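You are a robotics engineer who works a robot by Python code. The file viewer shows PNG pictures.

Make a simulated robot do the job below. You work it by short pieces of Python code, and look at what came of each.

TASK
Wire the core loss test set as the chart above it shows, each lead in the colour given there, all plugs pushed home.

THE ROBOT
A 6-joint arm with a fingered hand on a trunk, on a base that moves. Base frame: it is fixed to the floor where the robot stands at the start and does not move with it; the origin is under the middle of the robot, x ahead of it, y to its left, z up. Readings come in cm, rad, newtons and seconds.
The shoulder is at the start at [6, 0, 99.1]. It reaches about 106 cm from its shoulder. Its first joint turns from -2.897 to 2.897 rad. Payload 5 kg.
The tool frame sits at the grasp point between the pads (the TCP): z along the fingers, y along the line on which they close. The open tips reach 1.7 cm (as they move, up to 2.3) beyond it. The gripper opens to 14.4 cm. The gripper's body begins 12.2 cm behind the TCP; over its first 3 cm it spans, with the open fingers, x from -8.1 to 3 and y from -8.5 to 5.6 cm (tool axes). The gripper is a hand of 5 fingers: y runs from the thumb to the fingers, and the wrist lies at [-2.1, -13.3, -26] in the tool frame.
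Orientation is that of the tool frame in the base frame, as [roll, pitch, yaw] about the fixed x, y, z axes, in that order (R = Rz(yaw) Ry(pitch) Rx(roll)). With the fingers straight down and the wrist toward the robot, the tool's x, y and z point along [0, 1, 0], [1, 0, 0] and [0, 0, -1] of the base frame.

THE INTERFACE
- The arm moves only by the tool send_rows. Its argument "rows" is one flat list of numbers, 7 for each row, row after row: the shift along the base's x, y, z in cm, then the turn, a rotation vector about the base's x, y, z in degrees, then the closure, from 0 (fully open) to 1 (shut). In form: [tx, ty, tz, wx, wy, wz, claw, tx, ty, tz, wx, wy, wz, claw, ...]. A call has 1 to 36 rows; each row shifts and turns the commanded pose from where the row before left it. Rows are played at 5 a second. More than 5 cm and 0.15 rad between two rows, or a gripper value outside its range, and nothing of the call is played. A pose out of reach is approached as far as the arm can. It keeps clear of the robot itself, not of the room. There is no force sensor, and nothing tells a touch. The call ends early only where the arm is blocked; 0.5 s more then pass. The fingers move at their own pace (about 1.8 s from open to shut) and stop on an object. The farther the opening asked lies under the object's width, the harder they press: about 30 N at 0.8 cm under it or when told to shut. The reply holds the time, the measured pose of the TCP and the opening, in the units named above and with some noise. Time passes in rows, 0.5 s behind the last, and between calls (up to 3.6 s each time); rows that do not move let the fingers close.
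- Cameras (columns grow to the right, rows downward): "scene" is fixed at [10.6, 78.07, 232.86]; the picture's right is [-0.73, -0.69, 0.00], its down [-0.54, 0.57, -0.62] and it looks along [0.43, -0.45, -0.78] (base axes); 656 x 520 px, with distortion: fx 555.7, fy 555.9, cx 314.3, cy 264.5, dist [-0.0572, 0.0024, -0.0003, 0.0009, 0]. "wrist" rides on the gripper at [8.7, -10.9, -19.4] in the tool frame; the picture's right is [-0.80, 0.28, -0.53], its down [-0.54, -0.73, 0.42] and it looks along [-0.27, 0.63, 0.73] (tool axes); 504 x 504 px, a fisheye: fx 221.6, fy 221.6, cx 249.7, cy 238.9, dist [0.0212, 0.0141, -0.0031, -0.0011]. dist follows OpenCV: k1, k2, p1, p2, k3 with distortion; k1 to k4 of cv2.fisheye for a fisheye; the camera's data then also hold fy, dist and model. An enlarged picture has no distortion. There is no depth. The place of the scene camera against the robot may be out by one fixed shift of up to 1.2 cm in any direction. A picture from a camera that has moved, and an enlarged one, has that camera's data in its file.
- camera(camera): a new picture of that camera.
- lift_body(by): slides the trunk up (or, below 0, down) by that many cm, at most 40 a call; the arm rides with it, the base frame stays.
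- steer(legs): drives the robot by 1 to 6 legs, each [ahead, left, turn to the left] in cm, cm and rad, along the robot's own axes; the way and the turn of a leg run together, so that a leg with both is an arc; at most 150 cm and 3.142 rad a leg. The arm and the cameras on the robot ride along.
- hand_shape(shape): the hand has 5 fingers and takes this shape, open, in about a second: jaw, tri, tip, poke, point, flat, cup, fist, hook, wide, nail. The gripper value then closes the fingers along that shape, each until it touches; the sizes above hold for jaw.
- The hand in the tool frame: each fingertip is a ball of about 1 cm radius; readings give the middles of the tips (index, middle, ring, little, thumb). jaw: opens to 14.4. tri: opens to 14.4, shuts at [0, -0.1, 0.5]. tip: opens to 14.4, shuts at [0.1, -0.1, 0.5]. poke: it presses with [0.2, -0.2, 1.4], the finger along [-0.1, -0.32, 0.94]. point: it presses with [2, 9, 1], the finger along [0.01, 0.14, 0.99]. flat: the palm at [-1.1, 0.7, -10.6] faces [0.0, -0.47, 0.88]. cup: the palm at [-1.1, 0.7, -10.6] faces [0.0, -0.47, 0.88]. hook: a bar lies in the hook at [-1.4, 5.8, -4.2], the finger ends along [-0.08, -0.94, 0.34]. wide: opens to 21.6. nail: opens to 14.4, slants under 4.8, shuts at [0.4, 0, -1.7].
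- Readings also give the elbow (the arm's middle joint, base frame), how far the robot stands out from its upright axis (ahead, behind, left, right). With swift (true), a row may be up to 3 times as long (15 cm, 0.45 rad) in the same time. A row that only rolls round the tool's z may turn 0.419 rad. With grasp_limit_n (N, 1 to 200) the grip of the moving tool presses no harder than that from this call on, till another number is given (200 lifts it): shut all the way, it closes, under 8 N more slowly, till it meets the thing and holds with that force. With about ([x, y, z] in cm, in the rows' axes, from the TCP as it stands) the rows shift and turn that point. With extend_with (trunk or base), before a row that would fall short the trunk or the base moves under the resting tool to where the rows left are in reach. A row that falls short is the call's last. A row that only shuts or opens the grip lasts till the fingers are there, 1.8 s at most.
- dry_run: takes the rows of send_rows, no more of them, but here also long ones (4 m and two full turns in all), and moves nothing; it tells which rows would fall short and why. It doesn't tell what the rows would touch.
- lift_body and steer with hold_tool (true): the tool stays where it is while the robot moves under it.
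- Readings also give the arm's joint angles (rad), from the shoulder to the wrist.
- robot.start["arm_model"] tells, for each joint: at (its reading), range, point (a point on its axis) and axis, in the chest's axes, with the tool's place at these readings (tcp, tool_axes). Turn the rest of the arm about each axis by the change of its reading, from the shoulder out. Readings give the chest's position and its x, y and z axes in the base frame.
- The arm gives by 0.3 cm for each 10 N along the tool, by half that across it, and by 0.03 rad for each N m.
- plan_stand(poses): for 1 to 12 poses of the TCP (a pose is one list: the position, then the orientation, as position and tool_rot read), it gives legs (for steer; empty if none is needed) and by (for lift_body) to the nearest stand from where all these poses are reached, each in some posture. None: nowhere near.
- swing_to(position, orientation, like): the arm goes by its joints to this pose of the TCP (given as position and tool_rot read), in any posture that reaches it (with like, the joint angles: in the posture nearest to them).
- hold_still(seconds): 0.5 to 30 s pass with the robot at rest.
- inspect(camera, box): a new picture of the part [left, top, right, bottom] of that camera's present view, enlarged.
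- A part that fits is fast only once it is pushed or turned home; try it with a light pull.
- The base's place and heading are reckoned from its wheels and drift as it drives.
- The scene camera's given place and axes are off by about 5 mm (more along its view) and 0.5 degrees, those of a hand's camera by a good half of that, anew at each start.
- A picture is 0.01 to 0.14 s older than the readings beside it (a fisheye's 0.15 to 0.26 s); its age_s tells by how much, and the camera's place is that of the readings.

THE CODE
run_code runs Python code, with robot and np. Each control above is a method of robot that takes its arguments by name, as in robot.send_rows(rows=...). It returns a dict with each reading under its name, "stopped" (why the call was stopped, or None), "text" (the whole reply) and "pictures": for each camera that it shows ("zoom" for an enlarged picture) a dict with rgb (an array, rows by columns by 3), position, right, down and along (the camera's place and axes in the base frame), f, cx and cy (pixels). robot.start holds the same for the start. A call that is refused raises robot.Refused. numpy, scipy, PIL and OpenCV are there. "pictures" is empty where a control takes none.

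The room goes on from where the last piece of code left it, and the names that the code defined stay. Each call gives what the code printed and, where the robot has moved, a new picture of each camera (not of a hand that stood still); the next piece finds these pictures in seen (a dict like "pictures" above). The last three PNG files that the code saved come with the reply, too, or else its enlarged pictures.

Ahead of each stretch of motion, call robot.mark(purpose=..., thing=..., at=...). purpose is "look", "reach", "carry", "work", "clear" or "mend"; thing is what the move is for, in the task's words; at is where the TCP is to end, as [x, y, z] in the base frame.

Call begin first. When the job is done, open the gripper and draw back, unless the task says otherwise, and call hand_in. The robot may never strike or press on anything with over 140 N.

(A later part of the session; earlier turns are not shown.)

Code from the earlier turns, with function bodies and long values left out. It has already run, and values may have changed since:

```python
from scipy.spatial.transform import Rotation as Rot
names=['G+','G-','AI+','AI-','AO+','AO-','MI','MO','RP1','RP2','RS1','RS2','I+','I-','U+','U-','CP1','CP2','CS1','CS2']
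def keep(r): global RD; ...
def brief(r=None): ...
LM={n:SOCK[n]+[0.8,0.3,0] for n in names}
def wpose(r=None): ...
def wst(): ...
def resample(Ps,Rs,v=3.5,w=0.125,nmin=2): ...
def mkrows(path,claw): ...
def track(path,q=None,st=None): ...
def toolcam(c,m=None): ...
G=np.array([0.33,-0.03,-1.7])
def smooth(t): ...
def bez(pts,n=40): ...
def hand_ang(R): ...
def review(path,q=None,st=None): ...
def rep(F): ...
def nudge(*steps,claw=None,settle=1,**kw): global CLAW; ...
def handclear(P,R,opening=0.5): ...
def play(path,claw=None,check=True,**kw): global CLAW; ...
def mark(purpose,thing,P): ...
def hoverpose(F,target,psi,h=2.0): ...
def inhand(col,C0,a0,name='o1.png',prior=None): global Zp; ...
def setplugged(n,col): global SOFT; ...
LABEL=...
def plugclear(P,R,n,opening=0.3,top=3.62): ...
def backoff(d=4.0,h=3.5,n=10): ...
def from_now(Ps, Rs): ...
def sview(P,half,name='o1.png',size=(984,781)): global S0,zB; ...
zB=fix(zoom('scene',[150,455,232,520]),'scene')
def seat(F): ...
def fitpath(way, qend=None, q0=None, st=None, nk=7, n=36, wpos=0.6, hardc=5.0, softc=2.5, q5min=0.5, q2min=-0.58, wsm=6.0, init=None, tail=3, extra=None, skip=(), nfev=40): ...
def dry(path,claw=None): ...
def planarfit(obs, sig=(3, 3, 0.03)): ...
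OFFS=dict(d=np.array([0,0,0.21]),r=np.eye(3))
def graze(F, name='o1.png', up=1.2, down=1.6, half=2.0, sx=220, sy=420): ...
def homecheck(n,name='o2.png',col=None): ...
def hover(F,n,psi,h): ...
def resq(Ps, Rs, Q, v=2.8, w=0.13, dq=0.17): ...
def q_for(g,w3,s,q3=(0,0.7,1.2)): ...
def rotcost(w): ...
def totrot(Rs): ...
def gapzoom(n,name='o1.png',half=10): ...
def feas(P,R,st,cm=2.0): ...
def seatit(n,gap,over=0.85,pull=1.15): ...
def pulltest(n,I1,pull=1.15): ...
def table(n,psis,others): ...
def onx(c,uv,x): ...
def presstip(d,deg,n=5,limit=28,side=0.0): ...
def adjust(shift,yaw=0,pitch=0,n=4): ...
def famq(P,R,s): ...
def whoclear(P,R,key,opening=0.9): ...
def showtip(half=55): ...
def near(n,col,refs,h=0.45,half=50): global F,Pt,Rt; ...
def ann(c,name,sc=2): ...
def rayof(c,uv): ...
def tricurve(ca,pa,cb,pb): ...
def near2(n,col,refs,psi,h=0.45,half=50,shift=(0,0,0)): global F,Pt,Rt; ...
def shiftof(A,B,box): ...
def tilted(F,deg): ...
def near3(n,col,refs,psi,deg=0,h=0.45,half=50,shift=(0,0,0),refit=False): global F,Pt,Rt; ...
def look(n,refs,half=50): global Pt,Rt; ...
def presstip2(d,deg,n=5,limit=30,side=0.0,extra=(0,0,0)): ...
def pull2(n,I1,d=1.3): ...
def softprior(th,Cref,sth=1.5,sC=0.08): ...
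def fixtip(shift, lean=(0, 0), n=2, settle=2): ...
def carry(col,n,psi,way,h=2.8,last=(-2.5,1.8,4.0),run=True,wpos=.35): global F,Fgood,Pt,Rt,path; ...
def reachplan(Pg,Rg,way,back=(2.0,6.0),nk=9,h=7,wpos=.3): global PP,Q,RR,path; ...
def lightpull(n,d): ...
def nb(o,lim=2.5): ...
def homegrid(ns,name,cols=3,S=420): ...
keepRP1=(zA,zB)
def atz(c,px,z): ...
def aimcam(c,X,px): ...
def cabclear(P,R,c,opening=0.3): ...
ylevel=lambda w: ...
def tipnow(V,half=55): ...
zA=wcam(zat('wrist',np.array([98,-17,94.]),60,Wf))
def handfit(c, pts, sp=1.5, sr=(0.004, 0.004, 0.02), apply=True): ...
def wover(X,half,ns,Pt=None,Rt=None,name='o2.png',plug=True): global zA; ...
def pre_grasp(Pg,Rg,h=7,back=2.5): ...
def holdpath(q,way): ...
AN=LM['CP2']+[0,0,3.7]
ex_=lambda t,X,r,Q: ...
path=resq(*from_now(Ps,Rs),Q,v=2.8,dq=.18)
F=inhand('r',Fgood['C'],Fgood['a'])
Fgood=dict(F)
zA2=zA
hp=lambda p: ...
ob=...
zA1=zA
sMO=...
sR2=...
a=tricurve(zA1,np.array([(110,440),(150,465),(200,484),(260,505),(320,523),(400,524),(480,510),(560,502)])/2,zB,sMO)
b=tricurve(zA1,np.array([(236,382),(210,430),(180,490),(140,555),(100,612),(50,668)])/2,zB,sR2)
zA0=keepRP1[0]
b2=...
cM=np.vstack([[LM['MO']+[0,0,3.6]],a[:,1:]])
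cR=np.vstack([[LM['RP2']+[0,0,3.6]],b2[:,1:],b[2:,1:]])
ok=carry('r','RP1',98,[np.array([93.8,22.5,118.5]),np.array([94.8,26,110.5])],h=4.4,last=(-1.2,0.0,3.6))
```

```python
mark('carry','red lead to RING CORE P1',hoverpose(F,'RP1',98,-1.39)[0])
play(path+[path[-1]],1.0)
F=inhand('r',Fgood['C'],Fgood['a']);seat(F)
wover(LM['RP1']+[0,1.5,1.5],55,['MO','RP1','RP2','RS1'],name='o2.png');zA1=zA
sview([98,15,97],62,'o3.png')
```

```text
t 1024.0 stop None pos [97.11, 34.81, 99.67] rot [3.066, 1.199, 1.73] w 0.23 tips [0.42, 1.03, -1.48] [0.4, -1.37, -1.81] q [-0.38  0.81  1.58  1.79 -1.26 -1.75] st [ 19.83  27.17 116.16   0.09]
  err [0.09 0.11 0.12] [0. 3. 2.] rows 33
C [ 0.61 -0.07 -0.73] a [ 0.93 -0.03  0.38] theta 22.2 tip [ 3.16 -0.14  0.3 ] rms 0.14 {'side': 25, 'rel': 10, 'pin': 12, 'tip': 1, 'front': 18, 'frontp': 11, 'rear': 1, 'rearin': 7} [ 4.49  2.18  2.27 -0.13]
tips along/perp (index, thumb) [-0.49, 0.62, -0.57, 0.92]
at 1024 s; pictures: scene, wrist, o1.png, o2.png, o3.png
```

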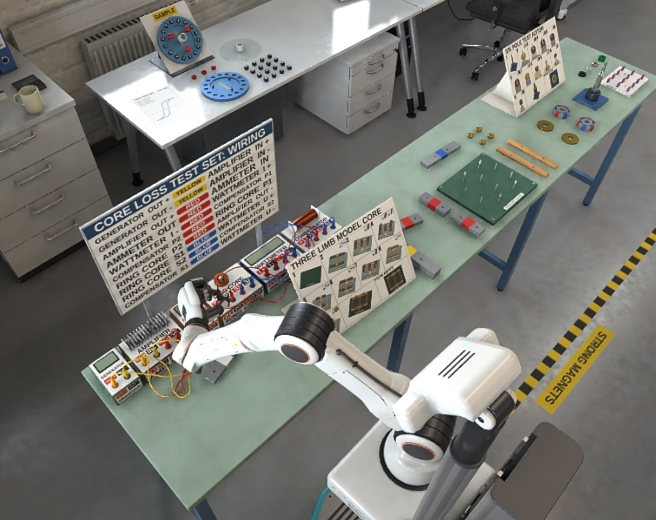

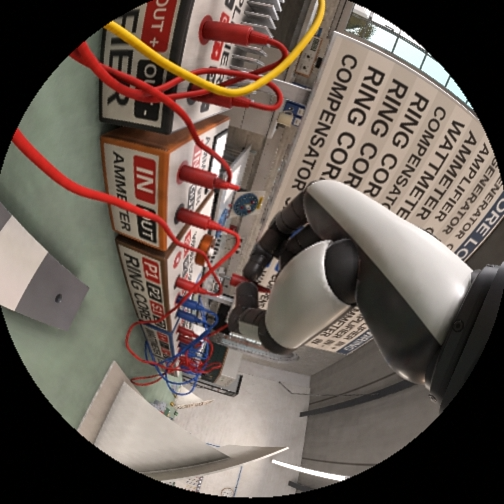

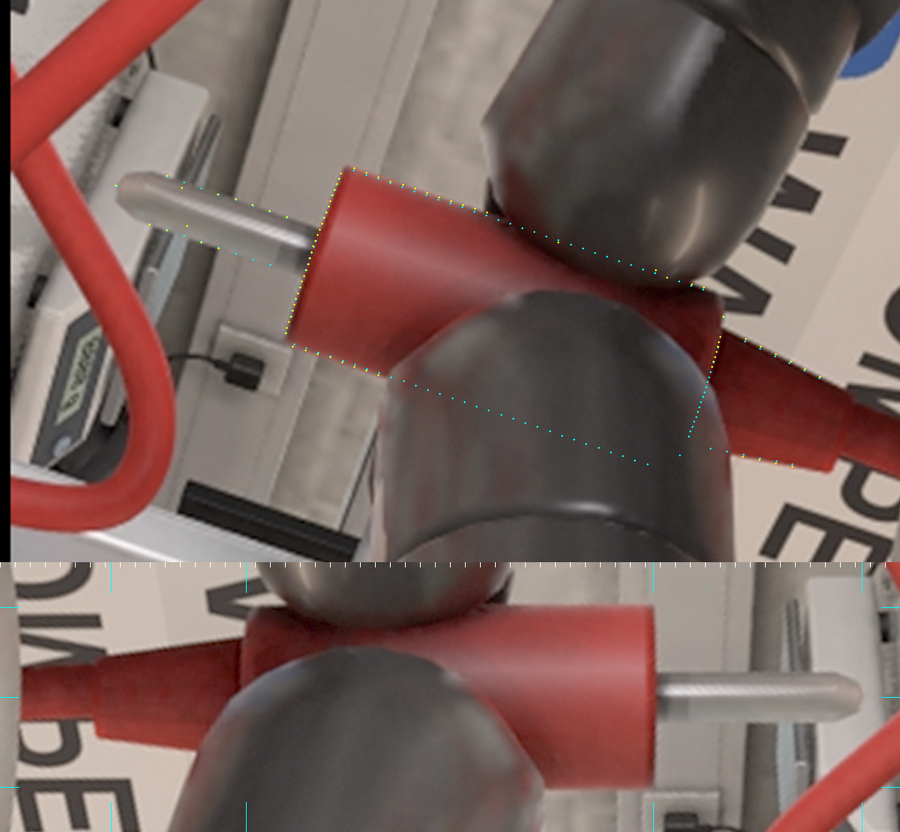

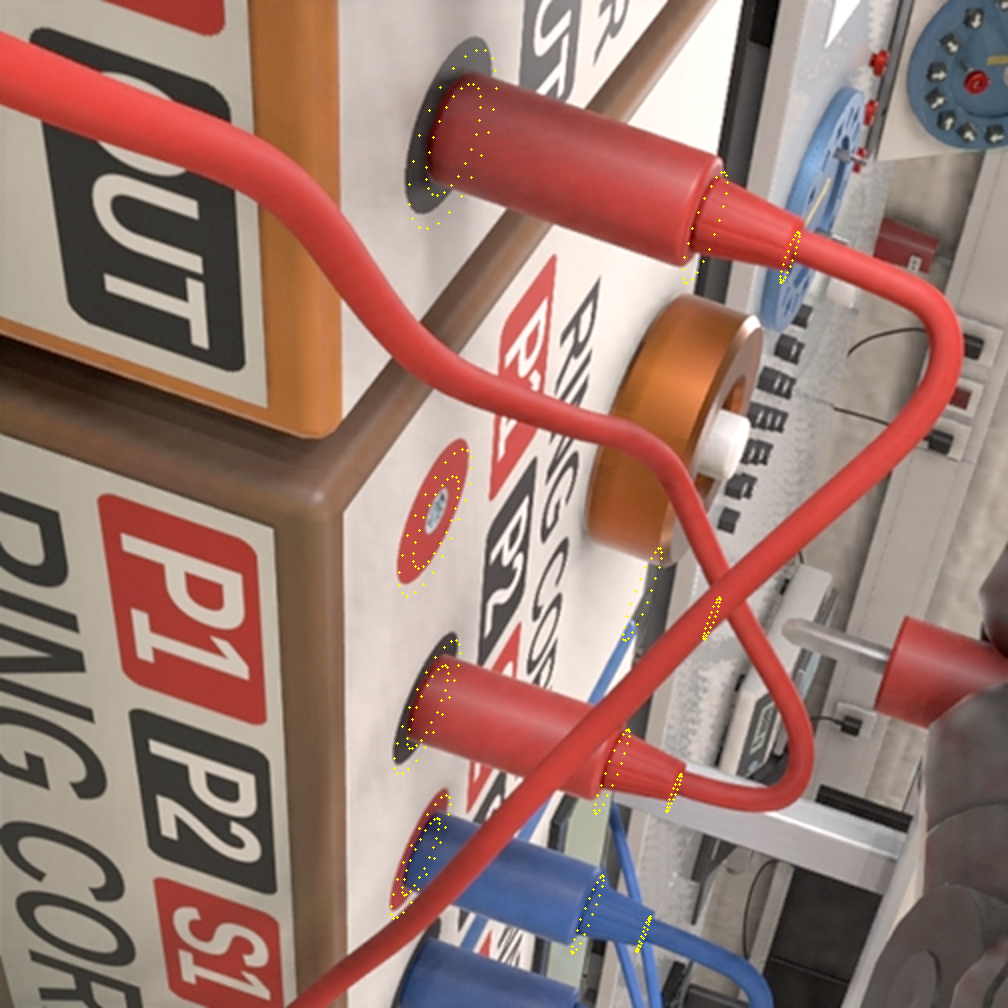

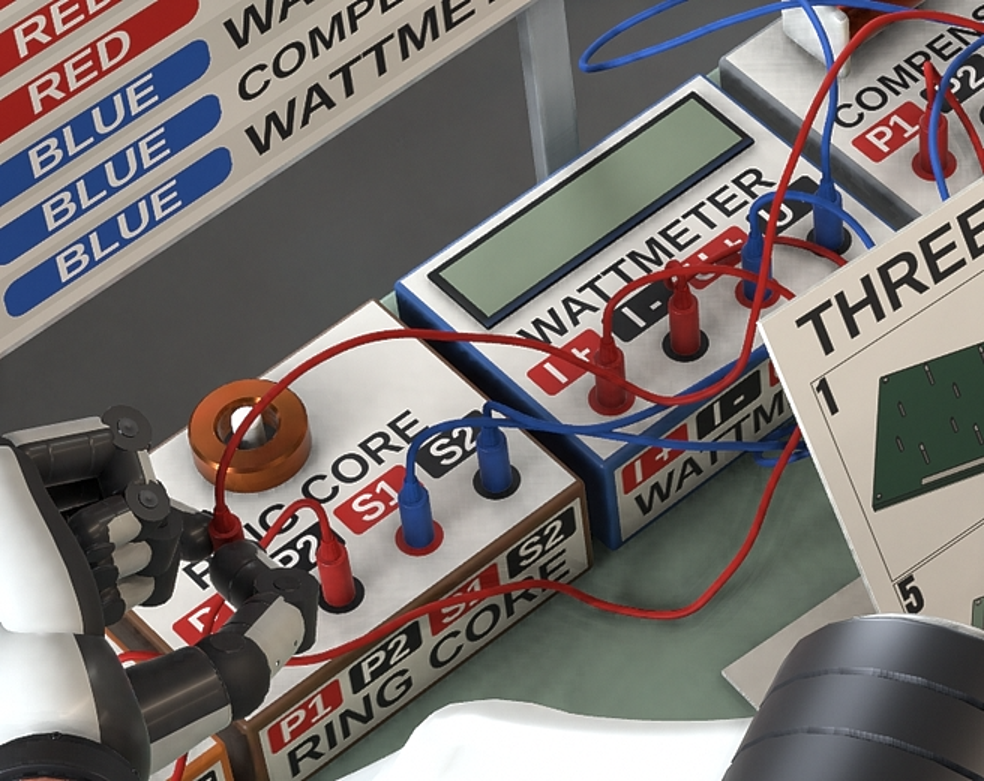

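```python
Fgood=dict(F)
pts=[(LM['RP1'],(434,511)),(LM['MO'],(449,126)),(LM['RP2'],(426,698)),(LM['MO']+[0,0,3.7],(795,240)),(LM['RP2']+[0,0,3.7],(680,786)),(LM['RS1']+[0,0,3.7],(647,931))]
Pt,Rt=handfit(zA1,[(X,hp(p)) for X,p in pts],sp=0.4,sr=(.004,.004,.006));print(Pt+Rt@F['tip']-LM['RP1'],Rt@F['a'])
for psi in (92,98,102):
    P,R=hoverpose(F,'RP1',psi,-1.39);print(psi,{n:np.round(plugclear(P,R,n,0.2),2).tolist() for n in('MI','MO','RP2','AO-') if plugclear(P,R,n,0.2)[0]<2})
```

```text
handfit [-0.03 -0.19  0.04  0.   -0.    0.  ] sd [0.06 0.07 0.02 0.   0.   0.  ] cost 2.8
[ 0.1  -0.02  4.53] [ 0.   -0.01 -1.  ]
92 {'MI': [0.37, 22.0], 'MO': [1.45, 13.0]}
98 {'MI': [0.61, 22.0], 'MO': [1.45, 13.0]}
102 {'MI': [0.49, 5.0], 'MO': [1.49, 13.0]}
at 1024 s; pictures: none, as the robot has not moved
```

```python
P,R=wpose();OFFS.update(d=Pt-P,r=np.eye(3))
Pn,Rn=hover(tilted(F,0.5),'RP1',98,0.45)
Ps=bez([P,Pn+[-.6,-.1,2.8],Pn+[-.45,-.1,1.2],Pn],20)
path=resample(Ps,[Rot.from_rotvec(smooth(min(1,1.8*t))*Rot.from_matrix(Rn@R.T).as_rotvec()).as_matrix()@R for t in np.linspace(0,1,20)],v=0.9,w=0.04)
print(np.round([p+OFFS['d']+r@F['tip']-LM['RP1'] for p,r in path],2))
play(path+[path[-1]]*2,1.0)
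Fn=inhand('r',F['C'],F['a'],'o3.png')
look('RP1',['RP2','RP1'])
```

```text
[[-0.01 -0.05  4.31]
 [-0.24 -0.08  3.63]
 [-0.37 -0.08  2.8 ]
 [-0.35 -0.07  1.95]
 [-0.2  -0.04  1.11]
 [-0.06 -0.01  0.61]
 [ 0.    0.    0.45]]
t 1025.9 stop None pos [96.9, 34.78, 95.52] rot [3.062, 1.176, 1.728] w 0.18 tips [0.42, 1.03, -1.48] [0.34, -1.38, -1.62] q [-0.38  0.87  1.58  1.76 -1.25 -1.68] st [ 19.83  27.16 116.16   0.09]
  err [-0.12  0.04 -0.05] [-2. -4.  3.] rows 9
C [ 0.58 -0.07 -0.68] a [ 0.92 -0.03  0.39] theta 22.9 tip [ 3.1  -0.16  0.38] rms 0.20 {'side': 27, 'rel': 11, 'pin': 15, 'tip': 1, 'front': 18, 'frontp': 11, 'rear': 1, 'rearin': 7} [ 2.87  2.09  1.86 -0.12]
tip-socket [-0.11  0.03  0.4 ] tilt 0.4
RP2 [-0.47 -0.2 ] 60 0.08
px/cm 148 right [-0.72 -0.69  0.  ]
picture right = world [-0.81 -0.58 -0.01]
at 1026 s; pictures: scene, wrist, o3.png, o1.png, o2.png
```

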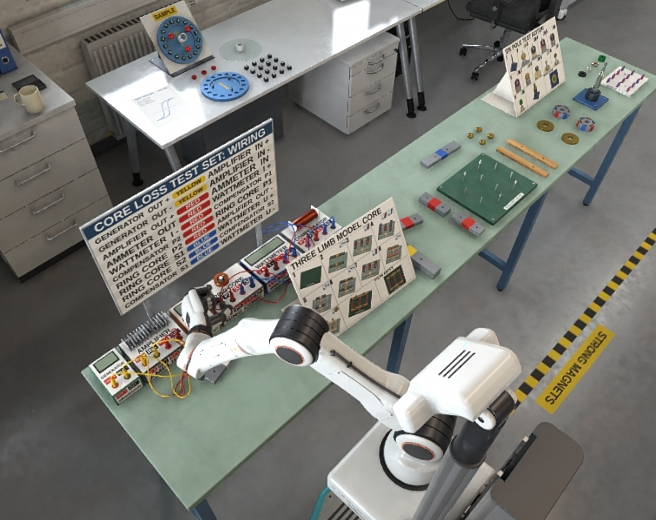

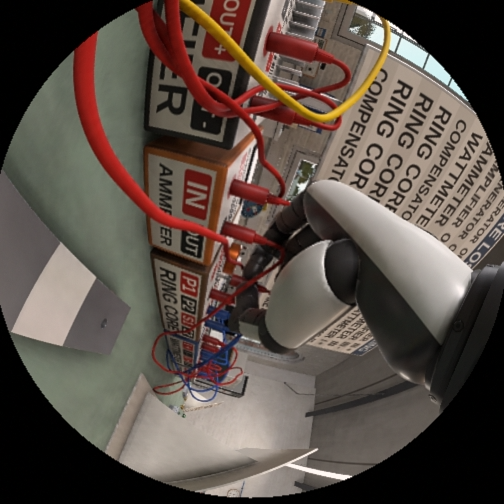

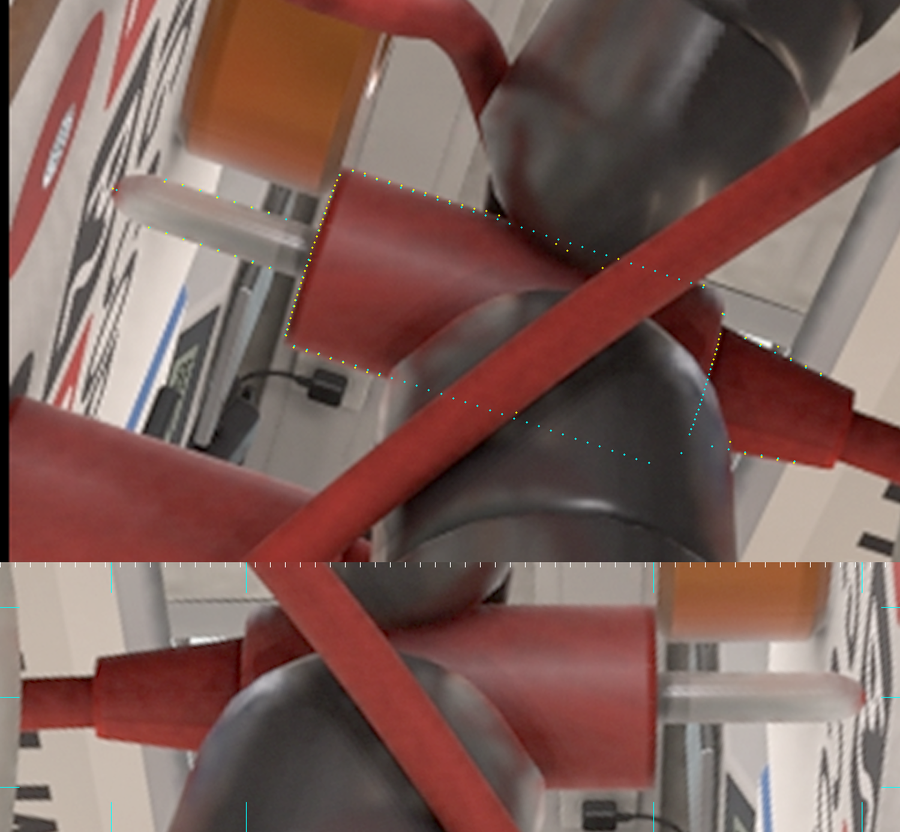

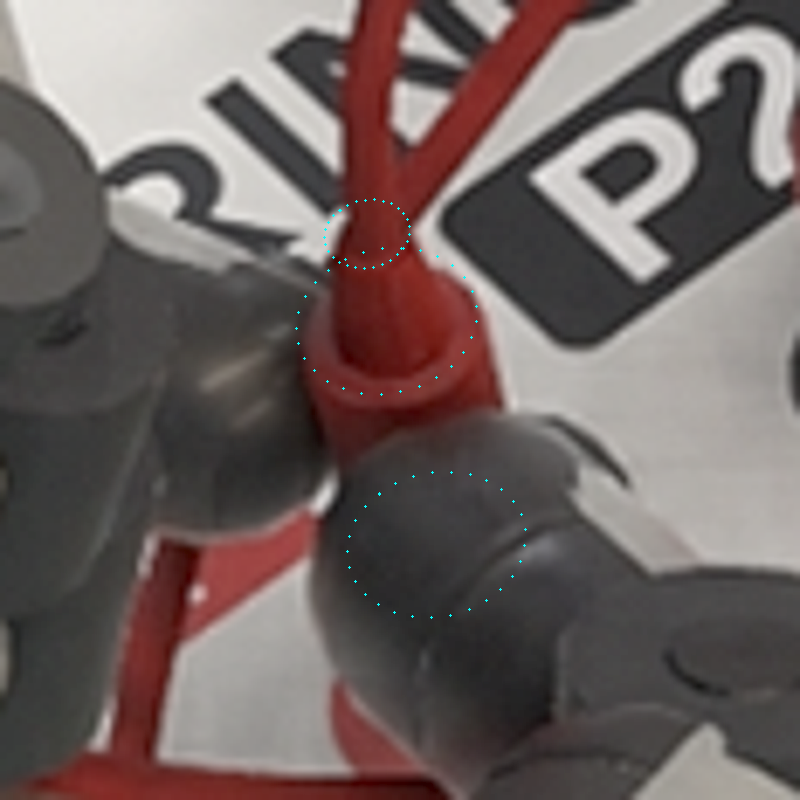

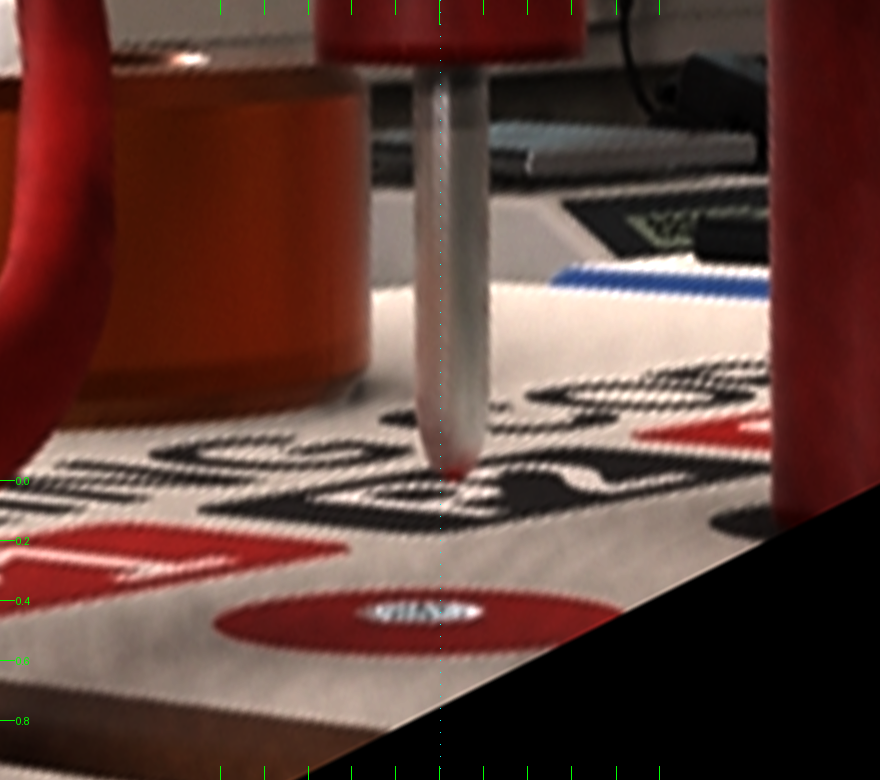

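```python
F=Fn;Fgood=dict(F)
fixtip([0.12,0.08,-0.12],lean=(0,0.8),n=1,settle=2)
look('RP1',['RP2'])
```

```text
t 1026.6 stop None pos [97.05, 34.82, 95.26] rot [3.056, 1.167, 1.722] w 0.18 tips [0.42, 1.03, -1.48] [0.34, -1.38, -1.62] q [-0.38  0.87  1.57  1.76 -1.23 -1.68] st [ 19.83  27.17 116.16   0.09]
tip-socket [ 0.04 -0.01  0.16] tilt 0.2
RP2 [-0.37 -0.03] 60 0.09
px/cm 150 right [-0.72 -0.69  0.  ]
picture right = world [-0.81 -0.58 -0.  ]
at 1027 s; pictures: scene, wrist, o1.png, o2.png
```

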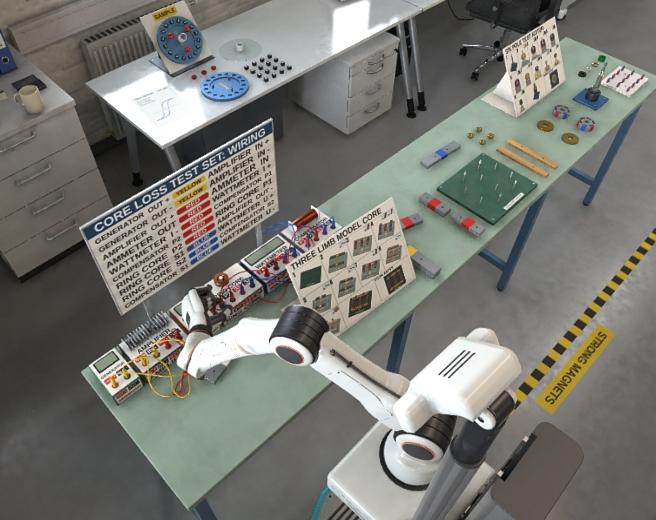

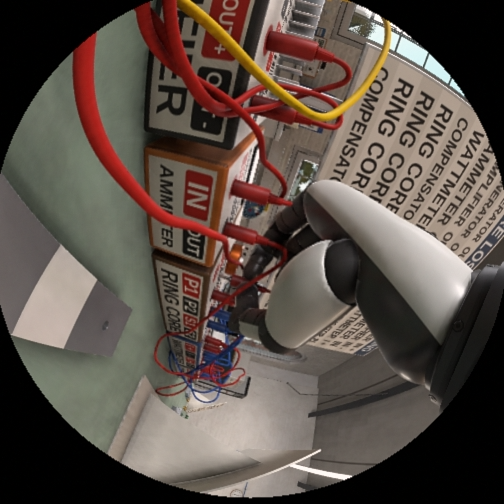

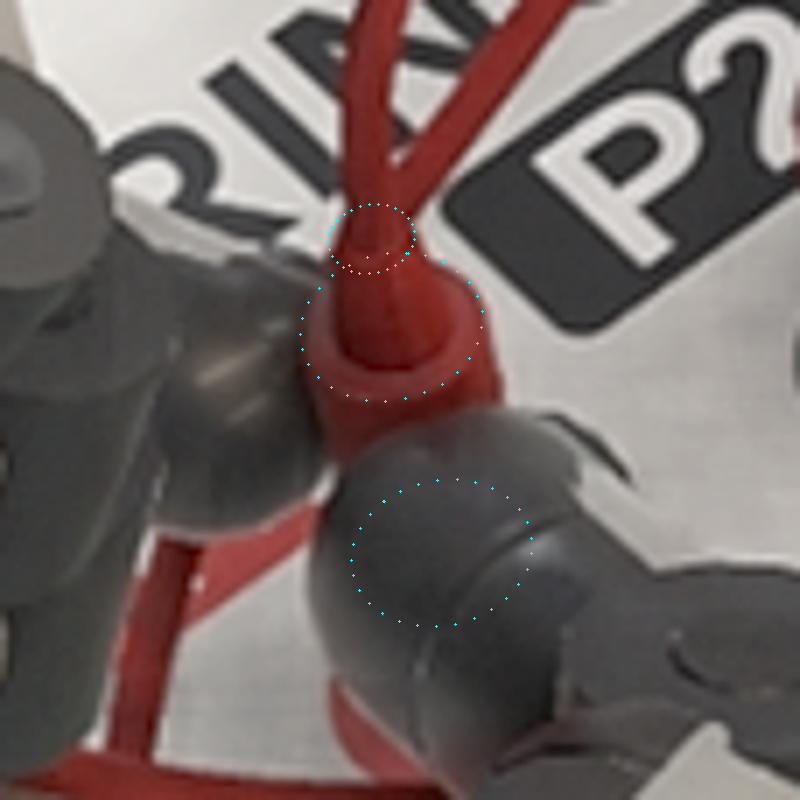

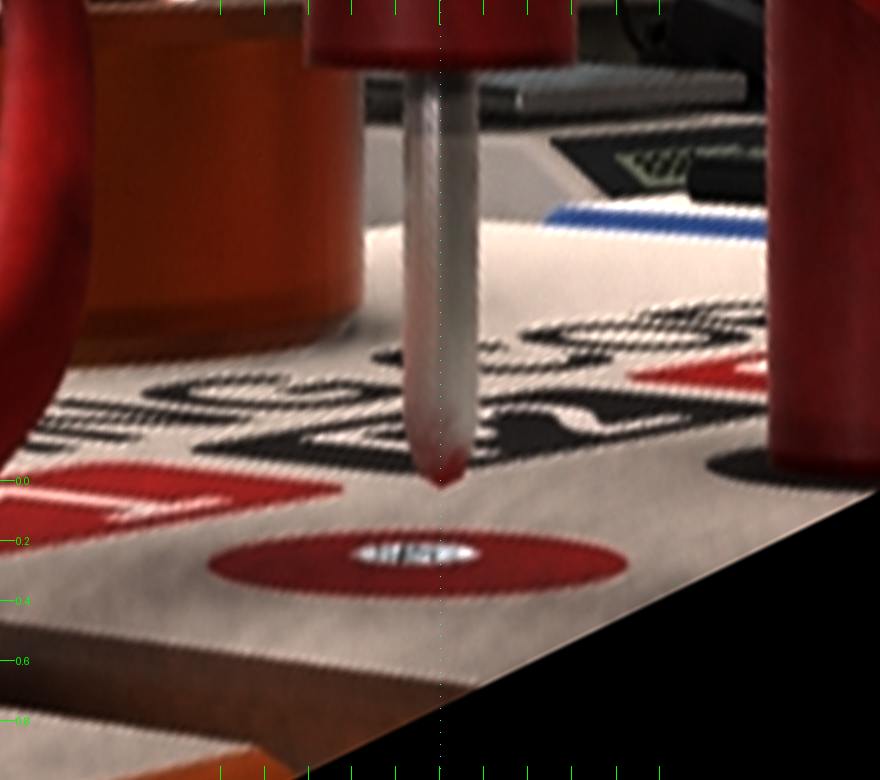

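```python
mark('work','red plug into RING CORE P1',hoverpose(F,'RP1',98,-1.39)[0])
nudge([0.125,0.015,-.08],[0,0,-.17],[0,0,-.24],[0,0,-.27],[0,0,-.27],claw=1.0,settle=2)
graze(F,'o1.png',up=2.2,down=0.3,sy=300)
```

```text
t 1028.4 stop None pos [97.19, 34.79, 94.43] rot [3.058, 1.165, 1.722] w 0.05 tips [0.59, 0.97, -1.5] [0.37, -1.41, -1.63] q [-0.38  0.89  1.56  1.75 -1.24 -1.67] st [ 19.8   27.16 116.16   0.09]
picture right = world [-0.82 -0.58 -0.  ]
at 1028 s; pictures: scene, wrist, o1.png
```

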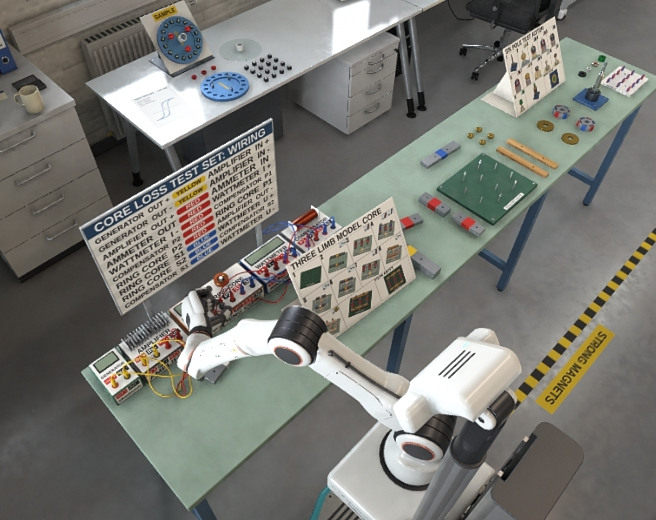

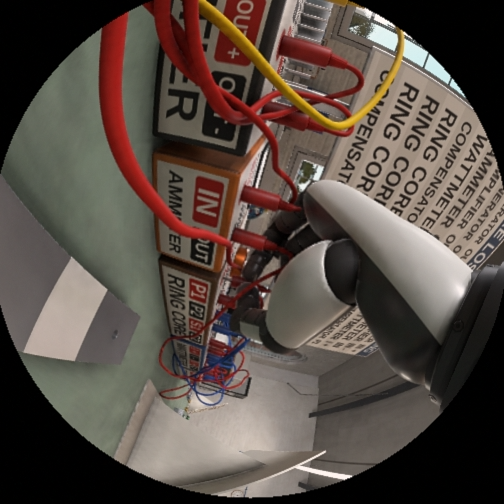

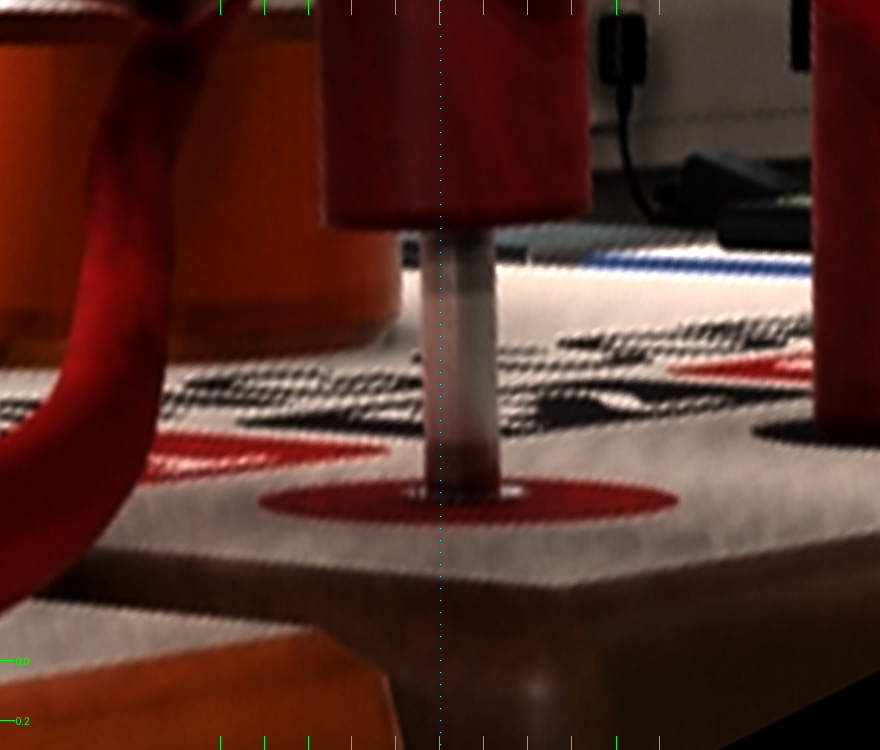

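```python
presstip2(1.9,3,side=-0.1)
gapzoom('RP1','o1.png');homecheck('RP1','o2.png')
```

```text
t 1029.9 stop None pos [97.17, 34.86, 93.1] rot [3.042, 1.101, 1.712] w 0.01 tips [0.53, 1.17, -1.51] [-0.04, -1.38, -1.7] q [-0.36  0.89  1.57  1.74 -1.18 -1.64] st [ 19.56  27.2  116.11   0.09]
camera over panel 1.50
at 1030 s; pictures: scene, wrist, o1.png, o2.png
```

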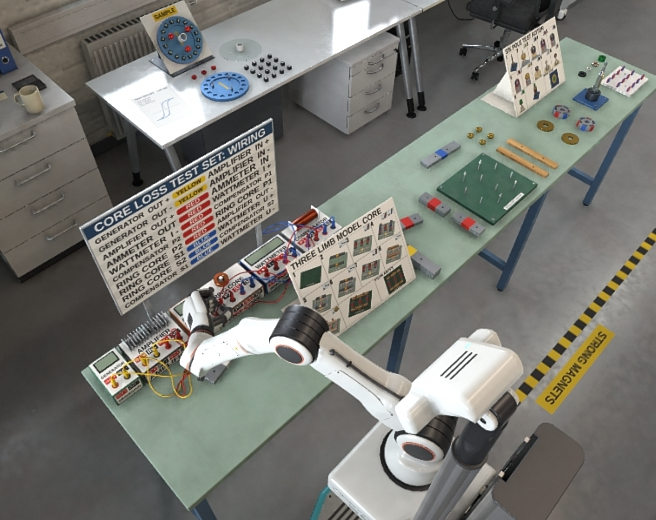

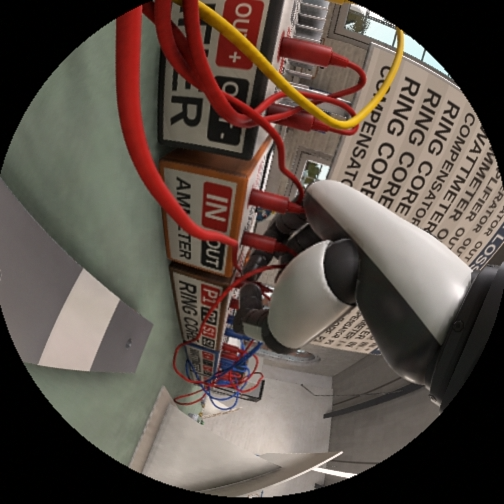

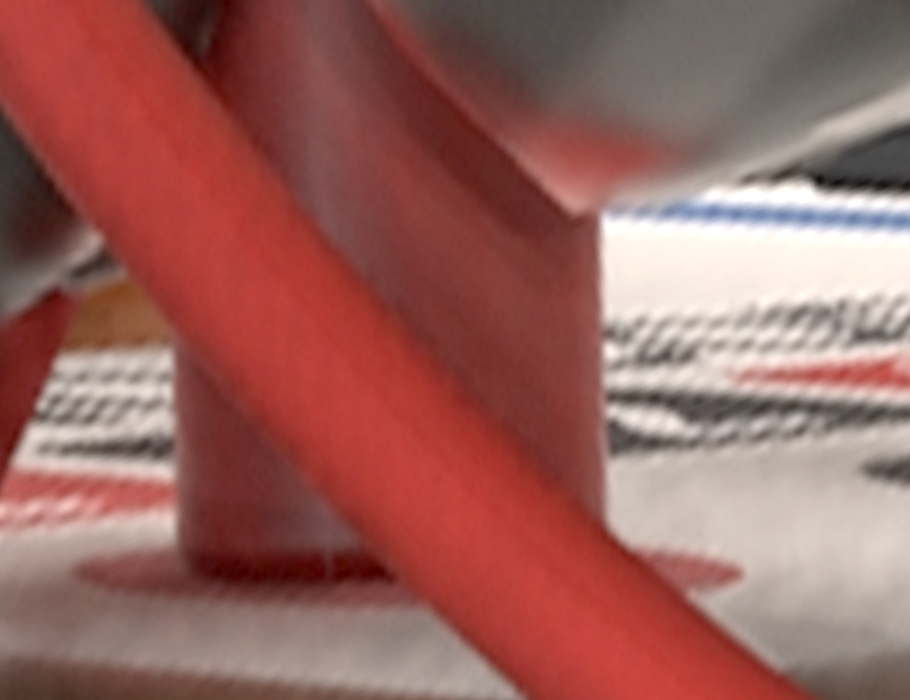

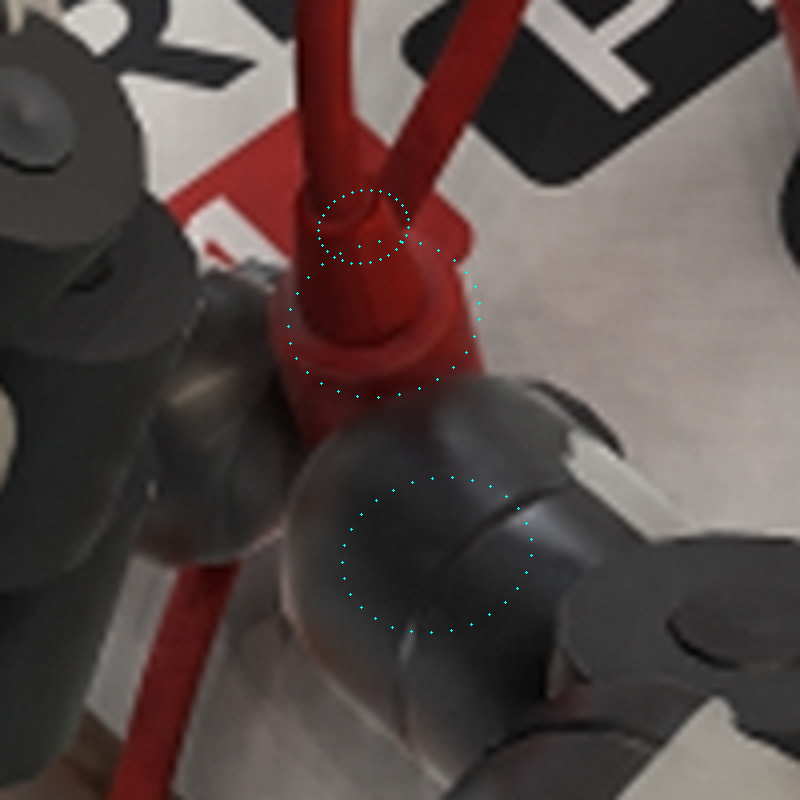

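```python
z=RD['position'][2];nudge([-.08,0,.7],[-.04,0,.5],claw=1.0,settle=2);print('rose %.2f'%(RD['position'][2]-z))
gapzoom('RP1','o1.png');homecheck('RP1','o2.png')
```

```text
t 1030.8 stop None pos [97.01, 34.91, 93.33] rot [3.058, 1.104, 1.721] w 0.01 tips [0.46, 1.14, -1.46] [0.09, -1.29, -1.65] q [-0.36  0.87  1.58  1.74 -1.18 -1.65] st [ 19.96  27.22 116.14   0.09]
rose 0.23
camera over panel 1.76
at 1031 s; pictures: scene, wrist, o1.png, o2.png
```

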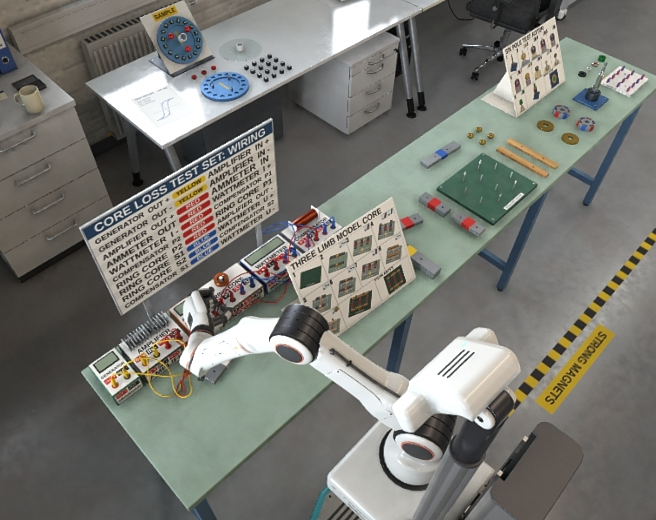

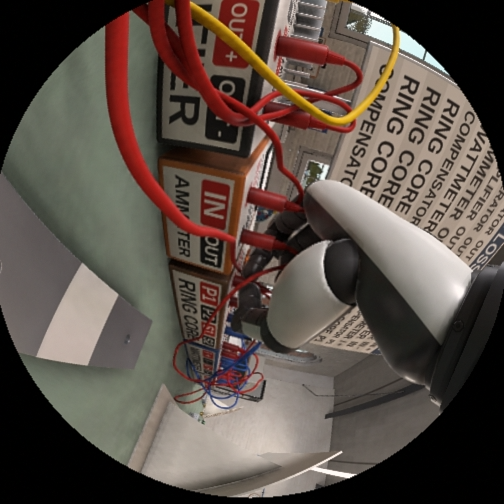

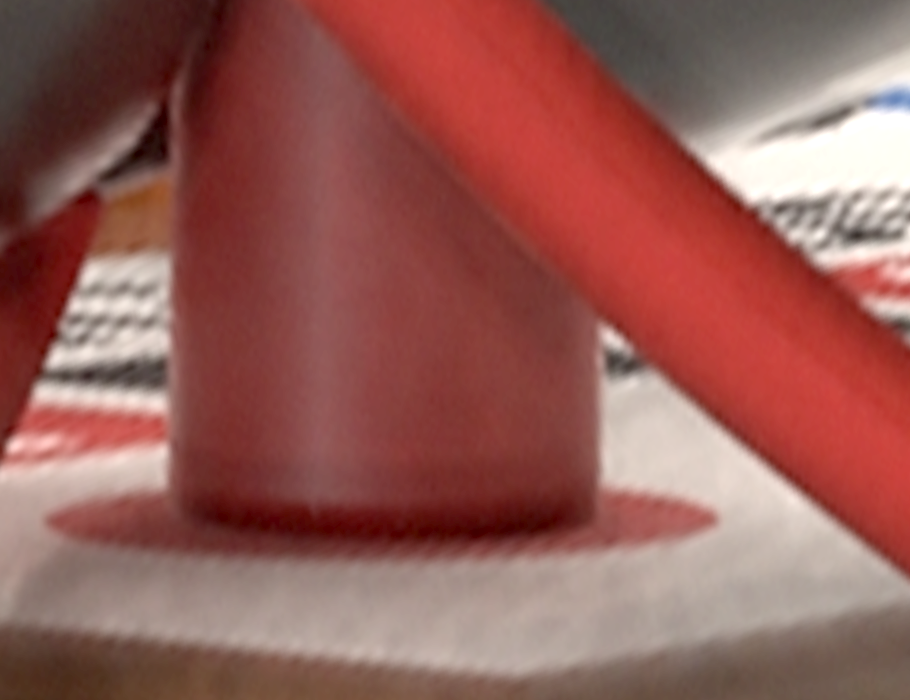

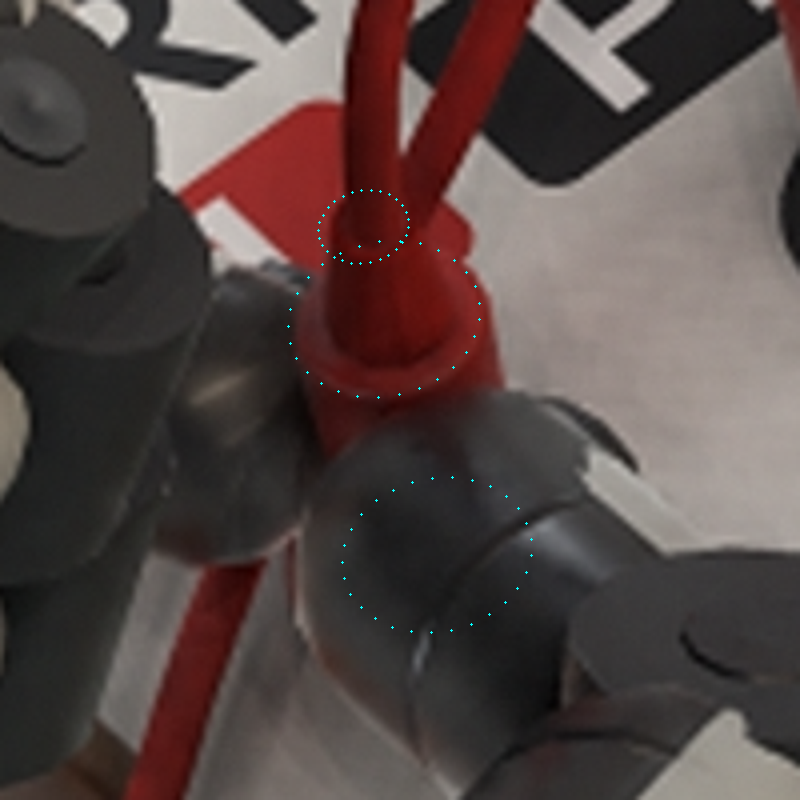

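```python
setplugged('RP1','r')
nudge([0,0,-.4],claw=1.0,settle=0)
st=wst();pre=backoff(1.0,8.0);Q1,ok=track(list(zip(*pre)),None,st);q1=Q1[-1];g1=pre[0][-1]+pre[1][-1]@G
qe,e=q_for(np.array([72,38,116.]),[1.7,-1.05,-1.7],st);print(qe.round(2),e)
Ps,Rs,Q=fitpath([g1+[-3,1.5,6.5],np.array([85,35,114.])],qe,q0=q1,nk=8,q5min=.55,wpos=.3,extra=rotcost(12))
PP=list(pre[0])+Ps[1:];RR=list(pre[1])+Rs[1:]
path=resq(*from_now(PP,RR),Q,v=3.0,dq=.19);print(len(path));ok=review(path) and dry(path,0.86);print(ok)
for p,r in path[:5]: print((p+r@G).round(1),{n:round(float(plugclear(p+OFFS['d'],r,n,.85)[0]),2) for n in('MI','MO','RP1','RP2')})
print(np.round([p+r@G for p,r in path[::2]],1),np.round([hand_ang(r) for p,r in path[::4]]))
```

```text
t 1031.2 stop None pos [97.01, 34.92, 93.32] rot [3.053, 1.106, 1.715] w 0.01 tips [0.46, 1.14, -1.46] [0.09, -1.29, -1.65] q [-0.36  0.88  1.58  1.74 -1.18 -1.65] st [ 19.91  27.21 116.17   0.09]
[-0.73 -0.27  2.53  1.7  -1.05 -1.7 ] 6.51223174224333e-14
cost 2.2 pos err 0.2
16
ok True 16 / 16 qend [-0.73 -0.27  2.53  1.7  -1.05 -1.7 ] min|q5| 1.05 maxstep [0.05 0.09 0.09 0.03 0.04 0.06] lim 0.04 {'chart': 6.6, 'boxes': 1.4, 'bench': 6.5, 'bar': 4.5, 'sink': 6.0, 'toroid': 6.3, 'pAO+': 6.0, 'pAO-': 2.2, 'pMI': -0.6, 'pMO': 0.7, 'pRS1': 7.4, 'pRP2': 3.5, 'pRP1': -0.1}
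True
[98.2 29.  94.4] {'MI': 1.56, 'MO': 1.76, 'RP1': 0.8, 'RP2': 3.59}
[98.1 29.3 96.7] {'MI': 3.17, 'MO': 3.1, 'RP1': 1.49, 'RP2': 4.29}
[98.1 29.6 99.7] {'MI': 5.9, 'MO': 4.69, 'RP1': 3.68, 'RP2': 5.84}
[ 97.8  30.  102.6] {'MI': 8.66, 'MO': 6.87, 'RP1': 6.42, 'RP2': 8.15}
[ 96.7  30.5 105.4] {'MI': 10.53, 'MO': 9.2, 'RP1': 9.19, 'RP2': 10.89}
[[ 98.2  29.   94.4]
 [ 98.1  29.6  99.7]
 [ 96.7  30.5 105.4]
 [ 93.1  32.1 110.1]
 [ 88.1  34.  113. ]
 [ 82.4  35.7 114.6]
 [ 76.5  37.2 115.6]
 [ 72.5  37.9 116. ]] [[ 98. -63.]
 [101. -63.]
 [110. -60.]
 [119. -58.]]
at 1031 s; pictures: scene, wrist
```

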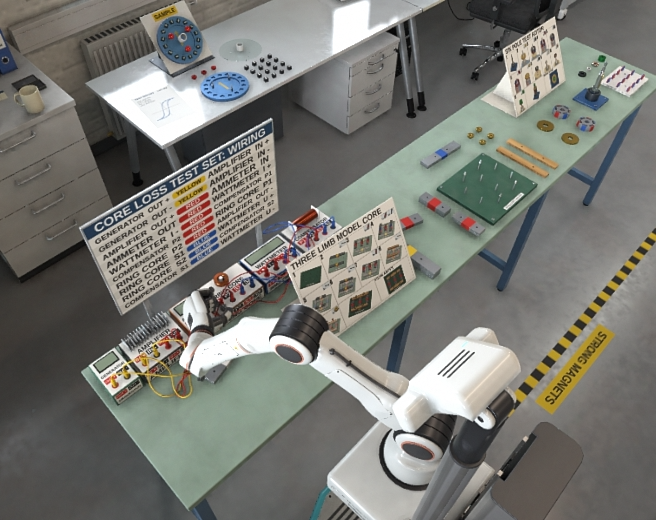

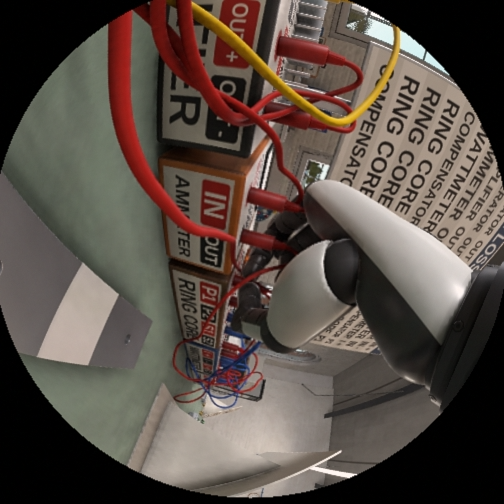

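```python
qe,e=q_for(np.array([75,40,112.]),[1.7,-1.05,-1.7],st);print(qe.round(2),e)
Ps,Rs,Q=fitpath([g1+[-3,1.5,6.0],np.array([85.5,36,112.])],qe,q0=q1,nk=8,q5min=.55,wpos=.3,extra=rotcost(12))
PP=list(pre[0])+Ps[1:];RR=list(pre[1])+Rs[1:]
path=resq(*from_now(PP,RR),Q,v=3.0,dq=.19);ok=review(path) and dry(path,0.86);print(ok,len(path))
if ok:
    mark('clear','plug in '+LABEL['RP1'],path[-1][0]);nudge([0,0,0],claw=0.86,settle=0)
    path=resq(*from_now(PP,RR),Q,v=3.0,dq=.19);rows=mkrows(path+[path[-1]],0.86)
    for i,(p,r) in enumerate(path+[path[-1]]):
        if (p+r@G)[2]>108.5: rows[7*i+6]=0.0
    keep(robot.send_rows(rows=rows));CLAW=0.0;brief();print(RD['stopped'])
    homegrid(names[:9],'o1.png',cols=3,S=400);homegrid(names[9:],'o2.png',cols=4,S=340)
```

```text
[-0.72 -0.06  2.41  1.7  -1.05 -1.7 ] 6.970565475757395e-13
cost 1.6 pos err 0.0
ok True 15 / 15 qend [-0.72 -0.06  2.41  1.7  -1.05 -1.7 ] min|q5| 1.05 maxstep [0.05 0.09 0.09 0.03 0.04 0.06] lim 0.15 {'chart': 6.6, 'boxes': 1.4, 'bench': 6.5, 'bar': 4.5, 'sink': 6.0, 'toroid': 6.3, 'pAO+': 6.0, 'pAO-': 2.2, 'pMI': -0.6, 'pMO': 0.7, 'pRS1': 7.4, 'pRP2': 3.5, 'pRP1': -0.1}
True 15
t 1032.5 stop None pos [96.94, 34.87, 93.14] rot [3.057, 1.101, 1.719] w 2.48 tips [0.3, 2.38, -1.62] [0.26, -2.17, -1.73] q [-0.36  0.88  1.58  1.75 -1.18 -1.65] st [ 19.76  27.12 116.07   0.09]
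t 1036.9 stop None pos [73.59, 44.34, 111.41] rot [2.953, 1.022, 2.062] w 13.6 tips [-0.02, 8.03, 0.43] [0.01, -8.36, 0.2] q [-0.72 -0.05  2.41  1.7  -1.06 -1.7 ] st [ 19.54  27.27 116.07   0.09]
None
at 1051 s; pictures: scene, wrist, o1.png, o2.png
```

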